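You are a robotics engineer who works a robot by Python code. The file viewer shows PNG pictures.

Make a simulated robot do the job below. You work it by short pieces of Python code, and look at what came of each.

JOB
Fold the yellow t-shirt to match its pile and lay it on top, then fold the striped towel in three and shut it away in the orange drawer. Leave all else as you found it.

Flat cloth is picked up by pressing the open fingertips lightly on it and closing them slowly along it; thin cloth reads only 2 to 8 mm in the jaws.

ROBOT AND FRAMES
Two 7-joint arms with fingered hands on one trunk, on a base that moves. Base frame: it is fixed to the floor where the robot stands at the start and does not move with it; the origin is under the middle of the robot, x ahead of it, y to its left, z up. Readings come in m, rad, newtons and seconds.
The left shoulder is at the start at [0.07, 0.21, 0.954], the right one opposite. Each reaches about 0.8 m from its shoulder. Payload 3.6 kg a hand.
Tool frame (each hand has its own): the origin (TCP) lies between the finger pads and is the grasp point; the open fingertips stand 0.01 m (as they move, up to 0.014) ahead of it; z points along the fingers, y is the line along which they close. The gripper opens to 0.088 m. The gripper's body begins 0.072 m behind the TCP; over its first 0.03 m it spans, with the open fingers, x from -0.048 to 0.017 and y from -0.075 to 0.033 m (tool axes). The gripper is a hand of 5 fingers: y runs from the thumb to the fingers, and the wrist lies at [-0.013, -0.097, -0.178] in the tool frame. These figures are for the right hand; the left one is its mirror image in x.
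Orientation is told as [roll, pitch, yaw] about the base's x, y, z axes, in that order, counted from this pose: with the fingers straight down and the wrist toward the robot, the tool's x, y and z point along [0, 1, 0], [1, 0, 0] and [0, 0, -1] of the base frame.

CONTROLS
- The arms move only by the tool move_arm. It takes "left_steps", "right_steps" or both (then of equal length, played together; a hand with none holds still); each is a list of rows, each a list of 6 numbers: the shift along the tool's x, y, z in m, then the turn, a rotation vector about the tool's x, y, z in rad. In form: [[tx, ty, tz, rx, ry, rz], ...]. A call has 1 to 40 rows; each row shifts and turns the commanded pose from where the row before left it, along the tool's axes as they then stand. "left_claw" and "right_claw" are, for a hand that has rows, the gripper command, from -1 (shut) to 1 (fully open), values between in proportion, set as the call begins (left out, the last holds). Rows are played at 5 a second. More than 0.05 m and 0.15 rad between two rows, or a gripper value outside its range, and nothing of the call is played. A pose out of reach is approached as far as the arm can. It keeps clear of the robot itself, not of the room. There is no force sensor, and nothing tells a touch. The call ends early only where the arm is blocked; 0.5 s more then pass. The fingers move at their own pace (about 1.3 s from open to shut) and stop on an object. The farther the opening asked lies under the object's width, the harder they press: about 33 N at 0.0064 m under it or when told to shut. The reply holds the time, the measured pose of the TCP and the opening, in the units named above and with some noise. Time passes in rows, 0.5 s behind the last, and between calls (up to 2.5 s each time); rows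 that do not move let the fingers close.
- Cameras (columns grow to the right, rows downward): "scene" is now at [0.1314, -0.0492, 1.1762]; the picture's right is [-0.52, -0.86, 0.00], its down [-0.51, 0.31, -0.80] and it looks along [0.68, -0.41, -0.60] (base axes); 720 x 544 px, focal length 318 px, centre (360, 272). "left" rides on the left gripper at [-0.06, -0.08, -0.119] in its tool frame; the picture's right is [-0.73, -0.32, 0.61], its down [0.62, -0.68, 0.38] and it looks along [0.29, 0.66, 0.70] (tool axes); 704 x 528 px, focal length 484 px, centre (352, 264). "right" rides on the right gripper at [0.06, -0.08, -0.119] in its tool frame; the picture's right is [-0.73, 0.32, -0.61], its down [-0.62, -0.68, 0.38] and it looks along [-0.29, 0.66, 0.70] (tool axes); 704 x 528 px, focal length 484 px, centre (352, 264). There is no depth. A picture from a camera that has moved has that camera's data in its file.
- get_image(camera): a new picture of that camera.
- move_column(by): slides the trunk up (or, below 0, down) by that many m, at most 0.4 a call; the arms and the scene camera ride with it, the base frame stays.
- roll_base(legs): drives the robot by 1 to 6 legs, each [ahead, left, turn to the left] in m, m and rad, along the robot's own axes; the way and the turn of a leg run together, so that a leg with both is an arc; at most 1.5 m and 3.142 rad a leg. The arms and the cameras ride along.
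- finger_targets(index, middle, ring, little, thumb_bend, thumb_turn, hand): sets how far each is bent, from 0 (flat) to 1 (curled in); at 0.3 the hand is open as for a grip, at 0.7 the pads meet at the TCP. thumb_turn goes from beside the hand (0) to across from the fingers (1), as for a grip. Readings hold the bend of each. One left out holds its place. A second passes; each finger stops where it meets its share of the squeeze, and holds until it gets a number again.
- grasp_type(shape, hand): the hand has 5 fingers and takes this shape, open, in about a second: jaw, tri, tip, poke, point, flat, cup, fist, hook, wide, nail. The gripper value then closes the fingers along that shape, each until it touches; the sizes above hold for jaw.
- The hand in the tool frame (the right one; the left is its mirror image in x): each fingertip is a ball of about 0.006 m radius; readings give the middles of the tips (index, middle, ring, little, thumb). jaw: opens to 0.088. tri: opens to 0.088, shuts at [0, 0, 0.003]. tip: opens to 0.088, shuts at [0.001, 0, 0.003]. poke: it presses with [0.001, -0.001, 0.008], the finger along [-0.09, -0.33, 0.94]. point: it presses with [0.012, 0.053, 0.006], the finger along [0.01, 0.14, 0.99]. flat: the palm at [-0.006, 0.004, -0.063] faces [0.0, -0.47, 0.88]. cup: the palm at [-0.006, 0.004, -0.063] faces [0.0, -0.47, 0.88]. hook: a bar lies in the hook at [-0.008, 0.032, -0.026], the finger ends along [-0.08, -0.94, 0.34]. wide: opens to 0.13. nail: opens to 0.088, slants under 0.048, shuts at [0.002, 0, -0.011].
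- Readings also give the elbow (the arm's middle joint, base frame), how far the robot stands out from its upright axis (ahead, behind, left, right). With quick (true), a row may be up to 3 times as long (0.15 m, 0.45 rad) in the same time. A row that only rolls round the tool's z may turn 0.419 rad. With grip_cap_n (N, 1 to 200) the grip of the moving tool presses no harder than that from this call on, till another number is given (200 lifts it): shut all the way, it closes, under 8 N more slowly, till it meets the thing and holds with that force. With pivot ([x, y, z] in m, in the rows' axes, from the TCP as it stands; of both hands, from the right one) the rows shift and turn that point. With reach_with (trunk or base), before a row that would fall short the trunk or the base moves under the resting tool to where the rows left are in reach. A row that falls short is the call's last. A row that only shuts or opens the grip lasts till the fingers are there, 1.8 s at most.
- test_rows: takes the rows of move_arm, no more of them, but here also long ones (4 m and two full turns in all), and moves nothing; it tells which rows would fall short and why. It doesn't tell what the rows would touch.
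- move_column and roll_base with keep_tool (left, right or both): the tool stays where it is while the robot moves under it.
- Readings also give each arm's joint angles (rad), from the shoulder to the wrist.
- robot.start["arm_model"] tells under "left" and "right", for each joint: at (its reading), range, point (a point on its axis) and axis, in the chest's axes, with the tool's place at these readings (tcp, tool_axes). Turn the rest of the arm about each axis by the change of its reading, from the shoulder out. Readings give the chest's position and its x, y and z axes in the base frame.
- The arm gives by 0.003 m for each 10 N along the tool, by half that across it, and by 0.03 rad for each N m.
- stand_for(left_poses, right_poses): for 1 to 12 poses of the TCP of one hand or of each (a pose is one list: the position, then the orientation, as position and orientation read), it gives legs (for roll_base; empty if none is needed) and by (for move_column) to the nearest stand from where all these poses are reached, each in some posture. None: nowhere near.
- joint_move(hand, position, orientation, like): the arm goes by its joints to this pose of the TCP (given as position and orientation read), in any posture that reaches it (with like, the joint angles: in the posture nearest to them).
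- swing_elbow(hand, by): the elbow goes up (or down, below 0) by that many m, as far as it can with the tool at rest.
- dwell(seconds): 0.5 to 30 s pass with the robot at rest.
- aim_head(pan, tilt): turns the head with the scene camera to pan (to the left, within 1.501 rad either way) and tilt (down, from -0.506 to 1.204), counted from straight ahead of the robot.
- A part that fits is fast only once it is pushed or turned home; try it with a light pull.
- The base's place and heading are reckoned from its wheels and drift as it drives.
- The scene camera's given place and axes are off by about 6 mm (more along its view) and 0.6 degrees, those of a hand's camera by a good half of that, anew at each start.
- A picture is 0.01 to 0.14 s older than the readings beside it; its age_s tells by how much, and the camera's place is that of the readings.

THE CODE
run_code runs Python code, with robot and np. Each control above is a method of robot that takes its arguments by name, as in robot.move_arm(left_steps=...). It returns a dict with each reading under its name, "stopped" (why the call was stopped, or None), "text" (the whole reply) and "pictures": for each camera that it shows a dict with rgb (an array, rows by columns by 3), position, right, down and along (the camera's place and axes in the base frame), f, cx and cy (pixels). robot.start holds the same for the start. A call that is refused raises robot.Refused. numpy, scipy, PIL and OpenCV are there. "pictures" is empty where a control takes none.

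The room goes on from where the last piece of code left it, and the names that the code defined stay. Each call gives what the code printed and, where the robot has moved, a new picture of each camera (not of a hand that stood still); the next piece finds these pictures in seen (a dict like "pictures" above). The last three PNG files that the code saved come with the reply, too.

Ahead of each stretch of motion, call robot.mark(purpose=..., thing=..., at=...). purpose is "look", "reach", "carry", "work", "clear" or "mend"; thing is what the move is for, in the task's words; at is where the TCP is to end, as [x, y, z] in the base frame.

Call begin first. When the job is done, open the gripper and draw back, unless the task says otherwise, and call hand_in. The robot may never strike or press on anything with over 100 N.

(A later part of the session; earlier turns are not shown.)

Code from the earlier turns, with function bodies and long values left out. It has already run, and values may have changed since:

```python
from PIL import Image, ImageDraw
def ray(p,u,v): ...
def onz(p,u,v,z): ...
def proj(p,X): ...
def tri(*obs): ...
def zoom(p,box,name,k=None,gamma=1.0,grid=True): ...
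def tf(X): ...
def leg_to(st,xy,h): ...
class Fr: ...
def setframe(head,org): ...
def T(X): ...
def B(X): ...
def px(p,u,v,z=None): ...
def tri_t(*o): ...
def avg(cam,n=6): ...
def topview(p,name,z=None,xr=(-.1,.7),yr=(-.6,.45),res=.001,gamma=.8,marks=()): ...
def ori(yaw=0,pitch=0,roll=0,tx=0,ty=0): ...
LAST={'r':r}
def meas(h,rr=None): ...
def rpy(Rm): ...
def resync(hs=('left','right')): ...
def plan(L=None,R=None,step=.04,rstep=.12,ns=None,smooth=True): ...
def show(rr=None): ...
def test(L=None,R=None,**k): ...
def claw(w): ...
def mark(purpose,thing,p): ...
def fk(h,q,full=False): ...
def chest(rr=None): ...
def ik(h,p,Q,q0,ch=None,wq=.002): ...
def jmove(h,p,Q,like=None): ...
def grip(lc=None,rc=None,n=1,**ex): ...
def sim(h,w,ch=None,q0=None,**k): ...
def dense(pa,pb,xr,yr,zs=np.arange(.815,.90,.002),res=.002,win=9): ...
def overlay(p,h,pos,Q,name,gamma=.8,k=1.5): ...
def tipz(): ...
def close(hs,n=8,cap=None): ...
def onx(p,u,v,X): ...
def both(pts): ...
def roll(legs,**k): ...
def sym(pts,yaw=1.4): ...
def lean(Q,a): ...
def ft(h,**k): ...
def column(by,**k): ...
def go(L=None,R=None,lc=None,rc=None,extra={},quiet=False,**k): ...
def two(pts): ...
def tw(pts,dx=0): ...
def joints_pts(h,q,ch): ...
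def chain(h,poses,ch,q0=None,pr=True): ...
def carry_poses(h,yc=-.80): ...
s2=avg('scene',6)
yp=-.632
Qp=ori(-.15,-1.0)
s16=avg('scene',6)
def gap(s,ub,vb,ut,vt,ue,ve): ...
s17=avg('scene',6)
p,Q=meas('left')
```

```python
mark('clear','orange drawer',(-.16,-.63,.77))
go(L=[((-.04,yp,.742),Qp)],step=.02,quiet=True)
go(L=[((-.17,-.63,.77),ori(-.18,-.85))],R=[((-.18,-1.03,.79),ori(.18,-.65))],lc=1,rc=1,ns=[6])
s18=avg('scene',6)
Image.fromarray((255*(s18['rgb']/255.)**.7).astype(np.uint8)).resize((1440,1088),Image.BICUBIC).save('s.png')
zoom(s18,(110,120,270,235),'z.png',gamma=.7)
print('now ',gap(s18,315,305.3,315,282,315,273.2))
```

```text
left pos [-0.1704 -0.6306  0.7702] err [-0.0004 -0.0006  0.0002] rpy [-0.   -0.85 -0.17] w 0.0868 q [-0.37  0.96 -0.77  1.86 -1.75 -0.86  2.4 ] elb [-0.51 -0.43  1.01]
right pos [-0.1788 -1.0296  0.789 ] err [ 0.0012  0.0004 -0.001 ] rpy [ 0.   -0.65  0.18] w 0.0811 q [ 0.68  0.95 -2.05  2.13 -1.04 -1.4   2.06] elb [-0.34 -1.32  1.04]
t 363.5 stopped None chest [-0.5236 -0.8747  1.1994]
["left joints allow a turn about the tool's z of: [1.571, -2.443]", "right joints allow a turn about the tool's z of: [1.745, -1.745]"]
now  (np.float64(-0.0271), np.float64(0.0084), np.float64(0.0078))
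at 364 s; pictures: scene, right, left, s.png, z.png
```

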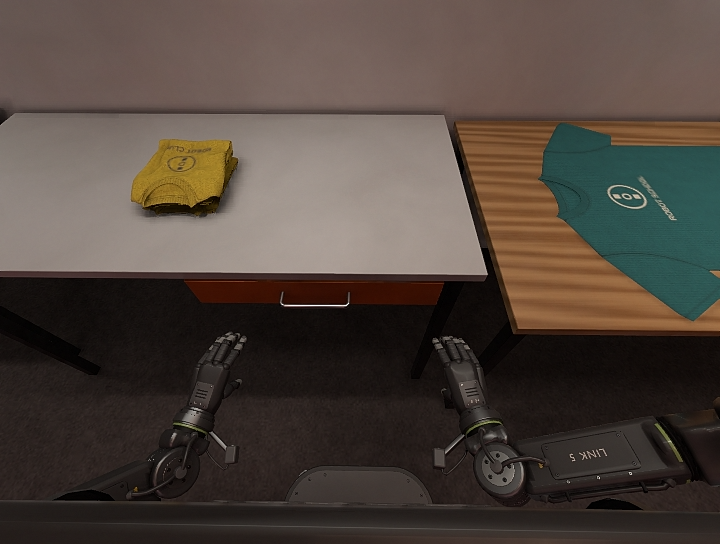

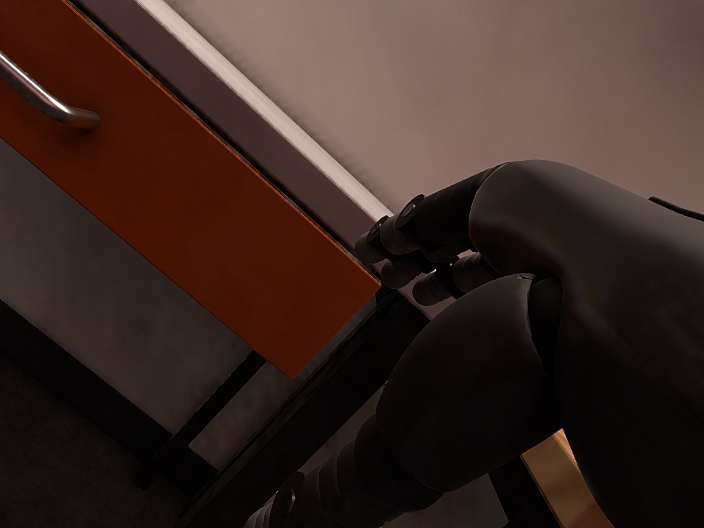

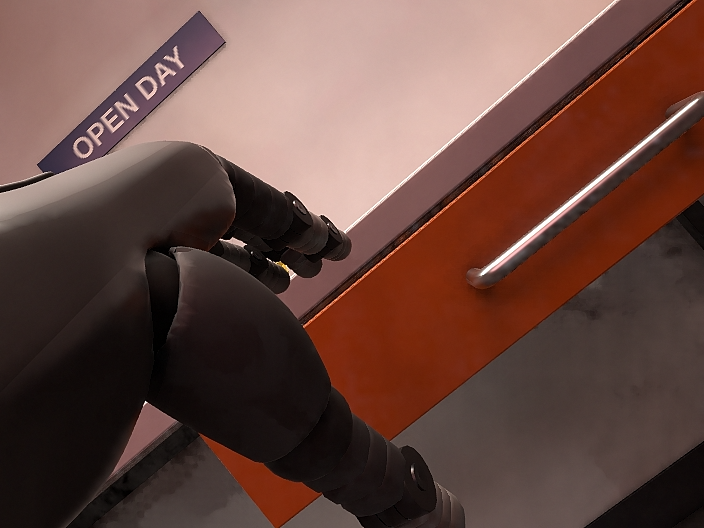

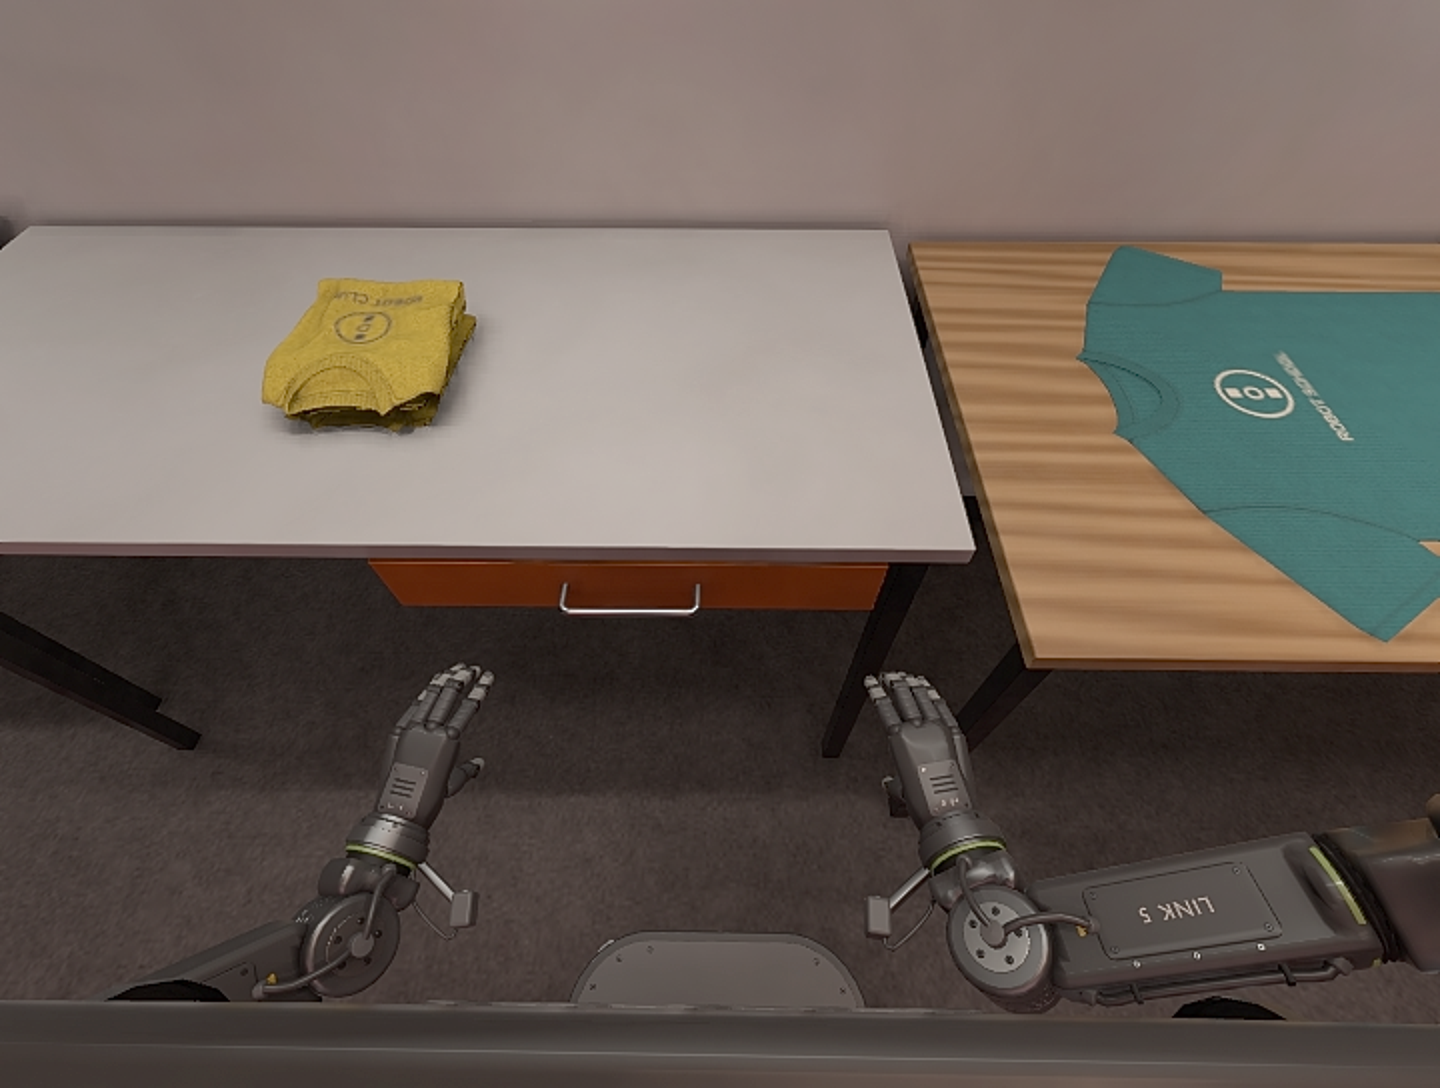

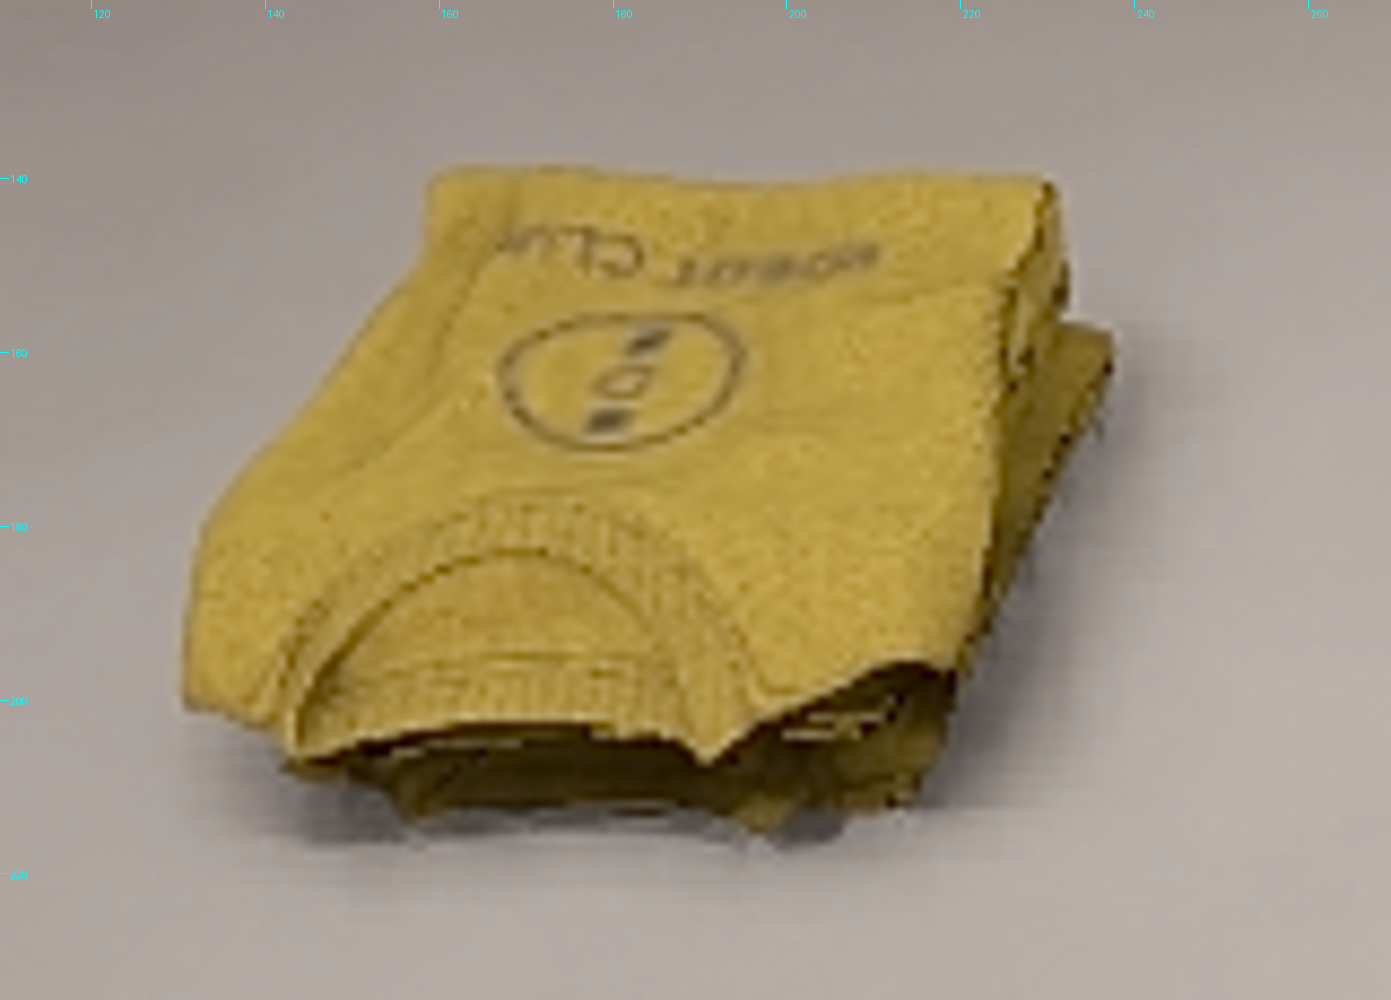

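Request:
hand_in()

```text
Handed in.
```

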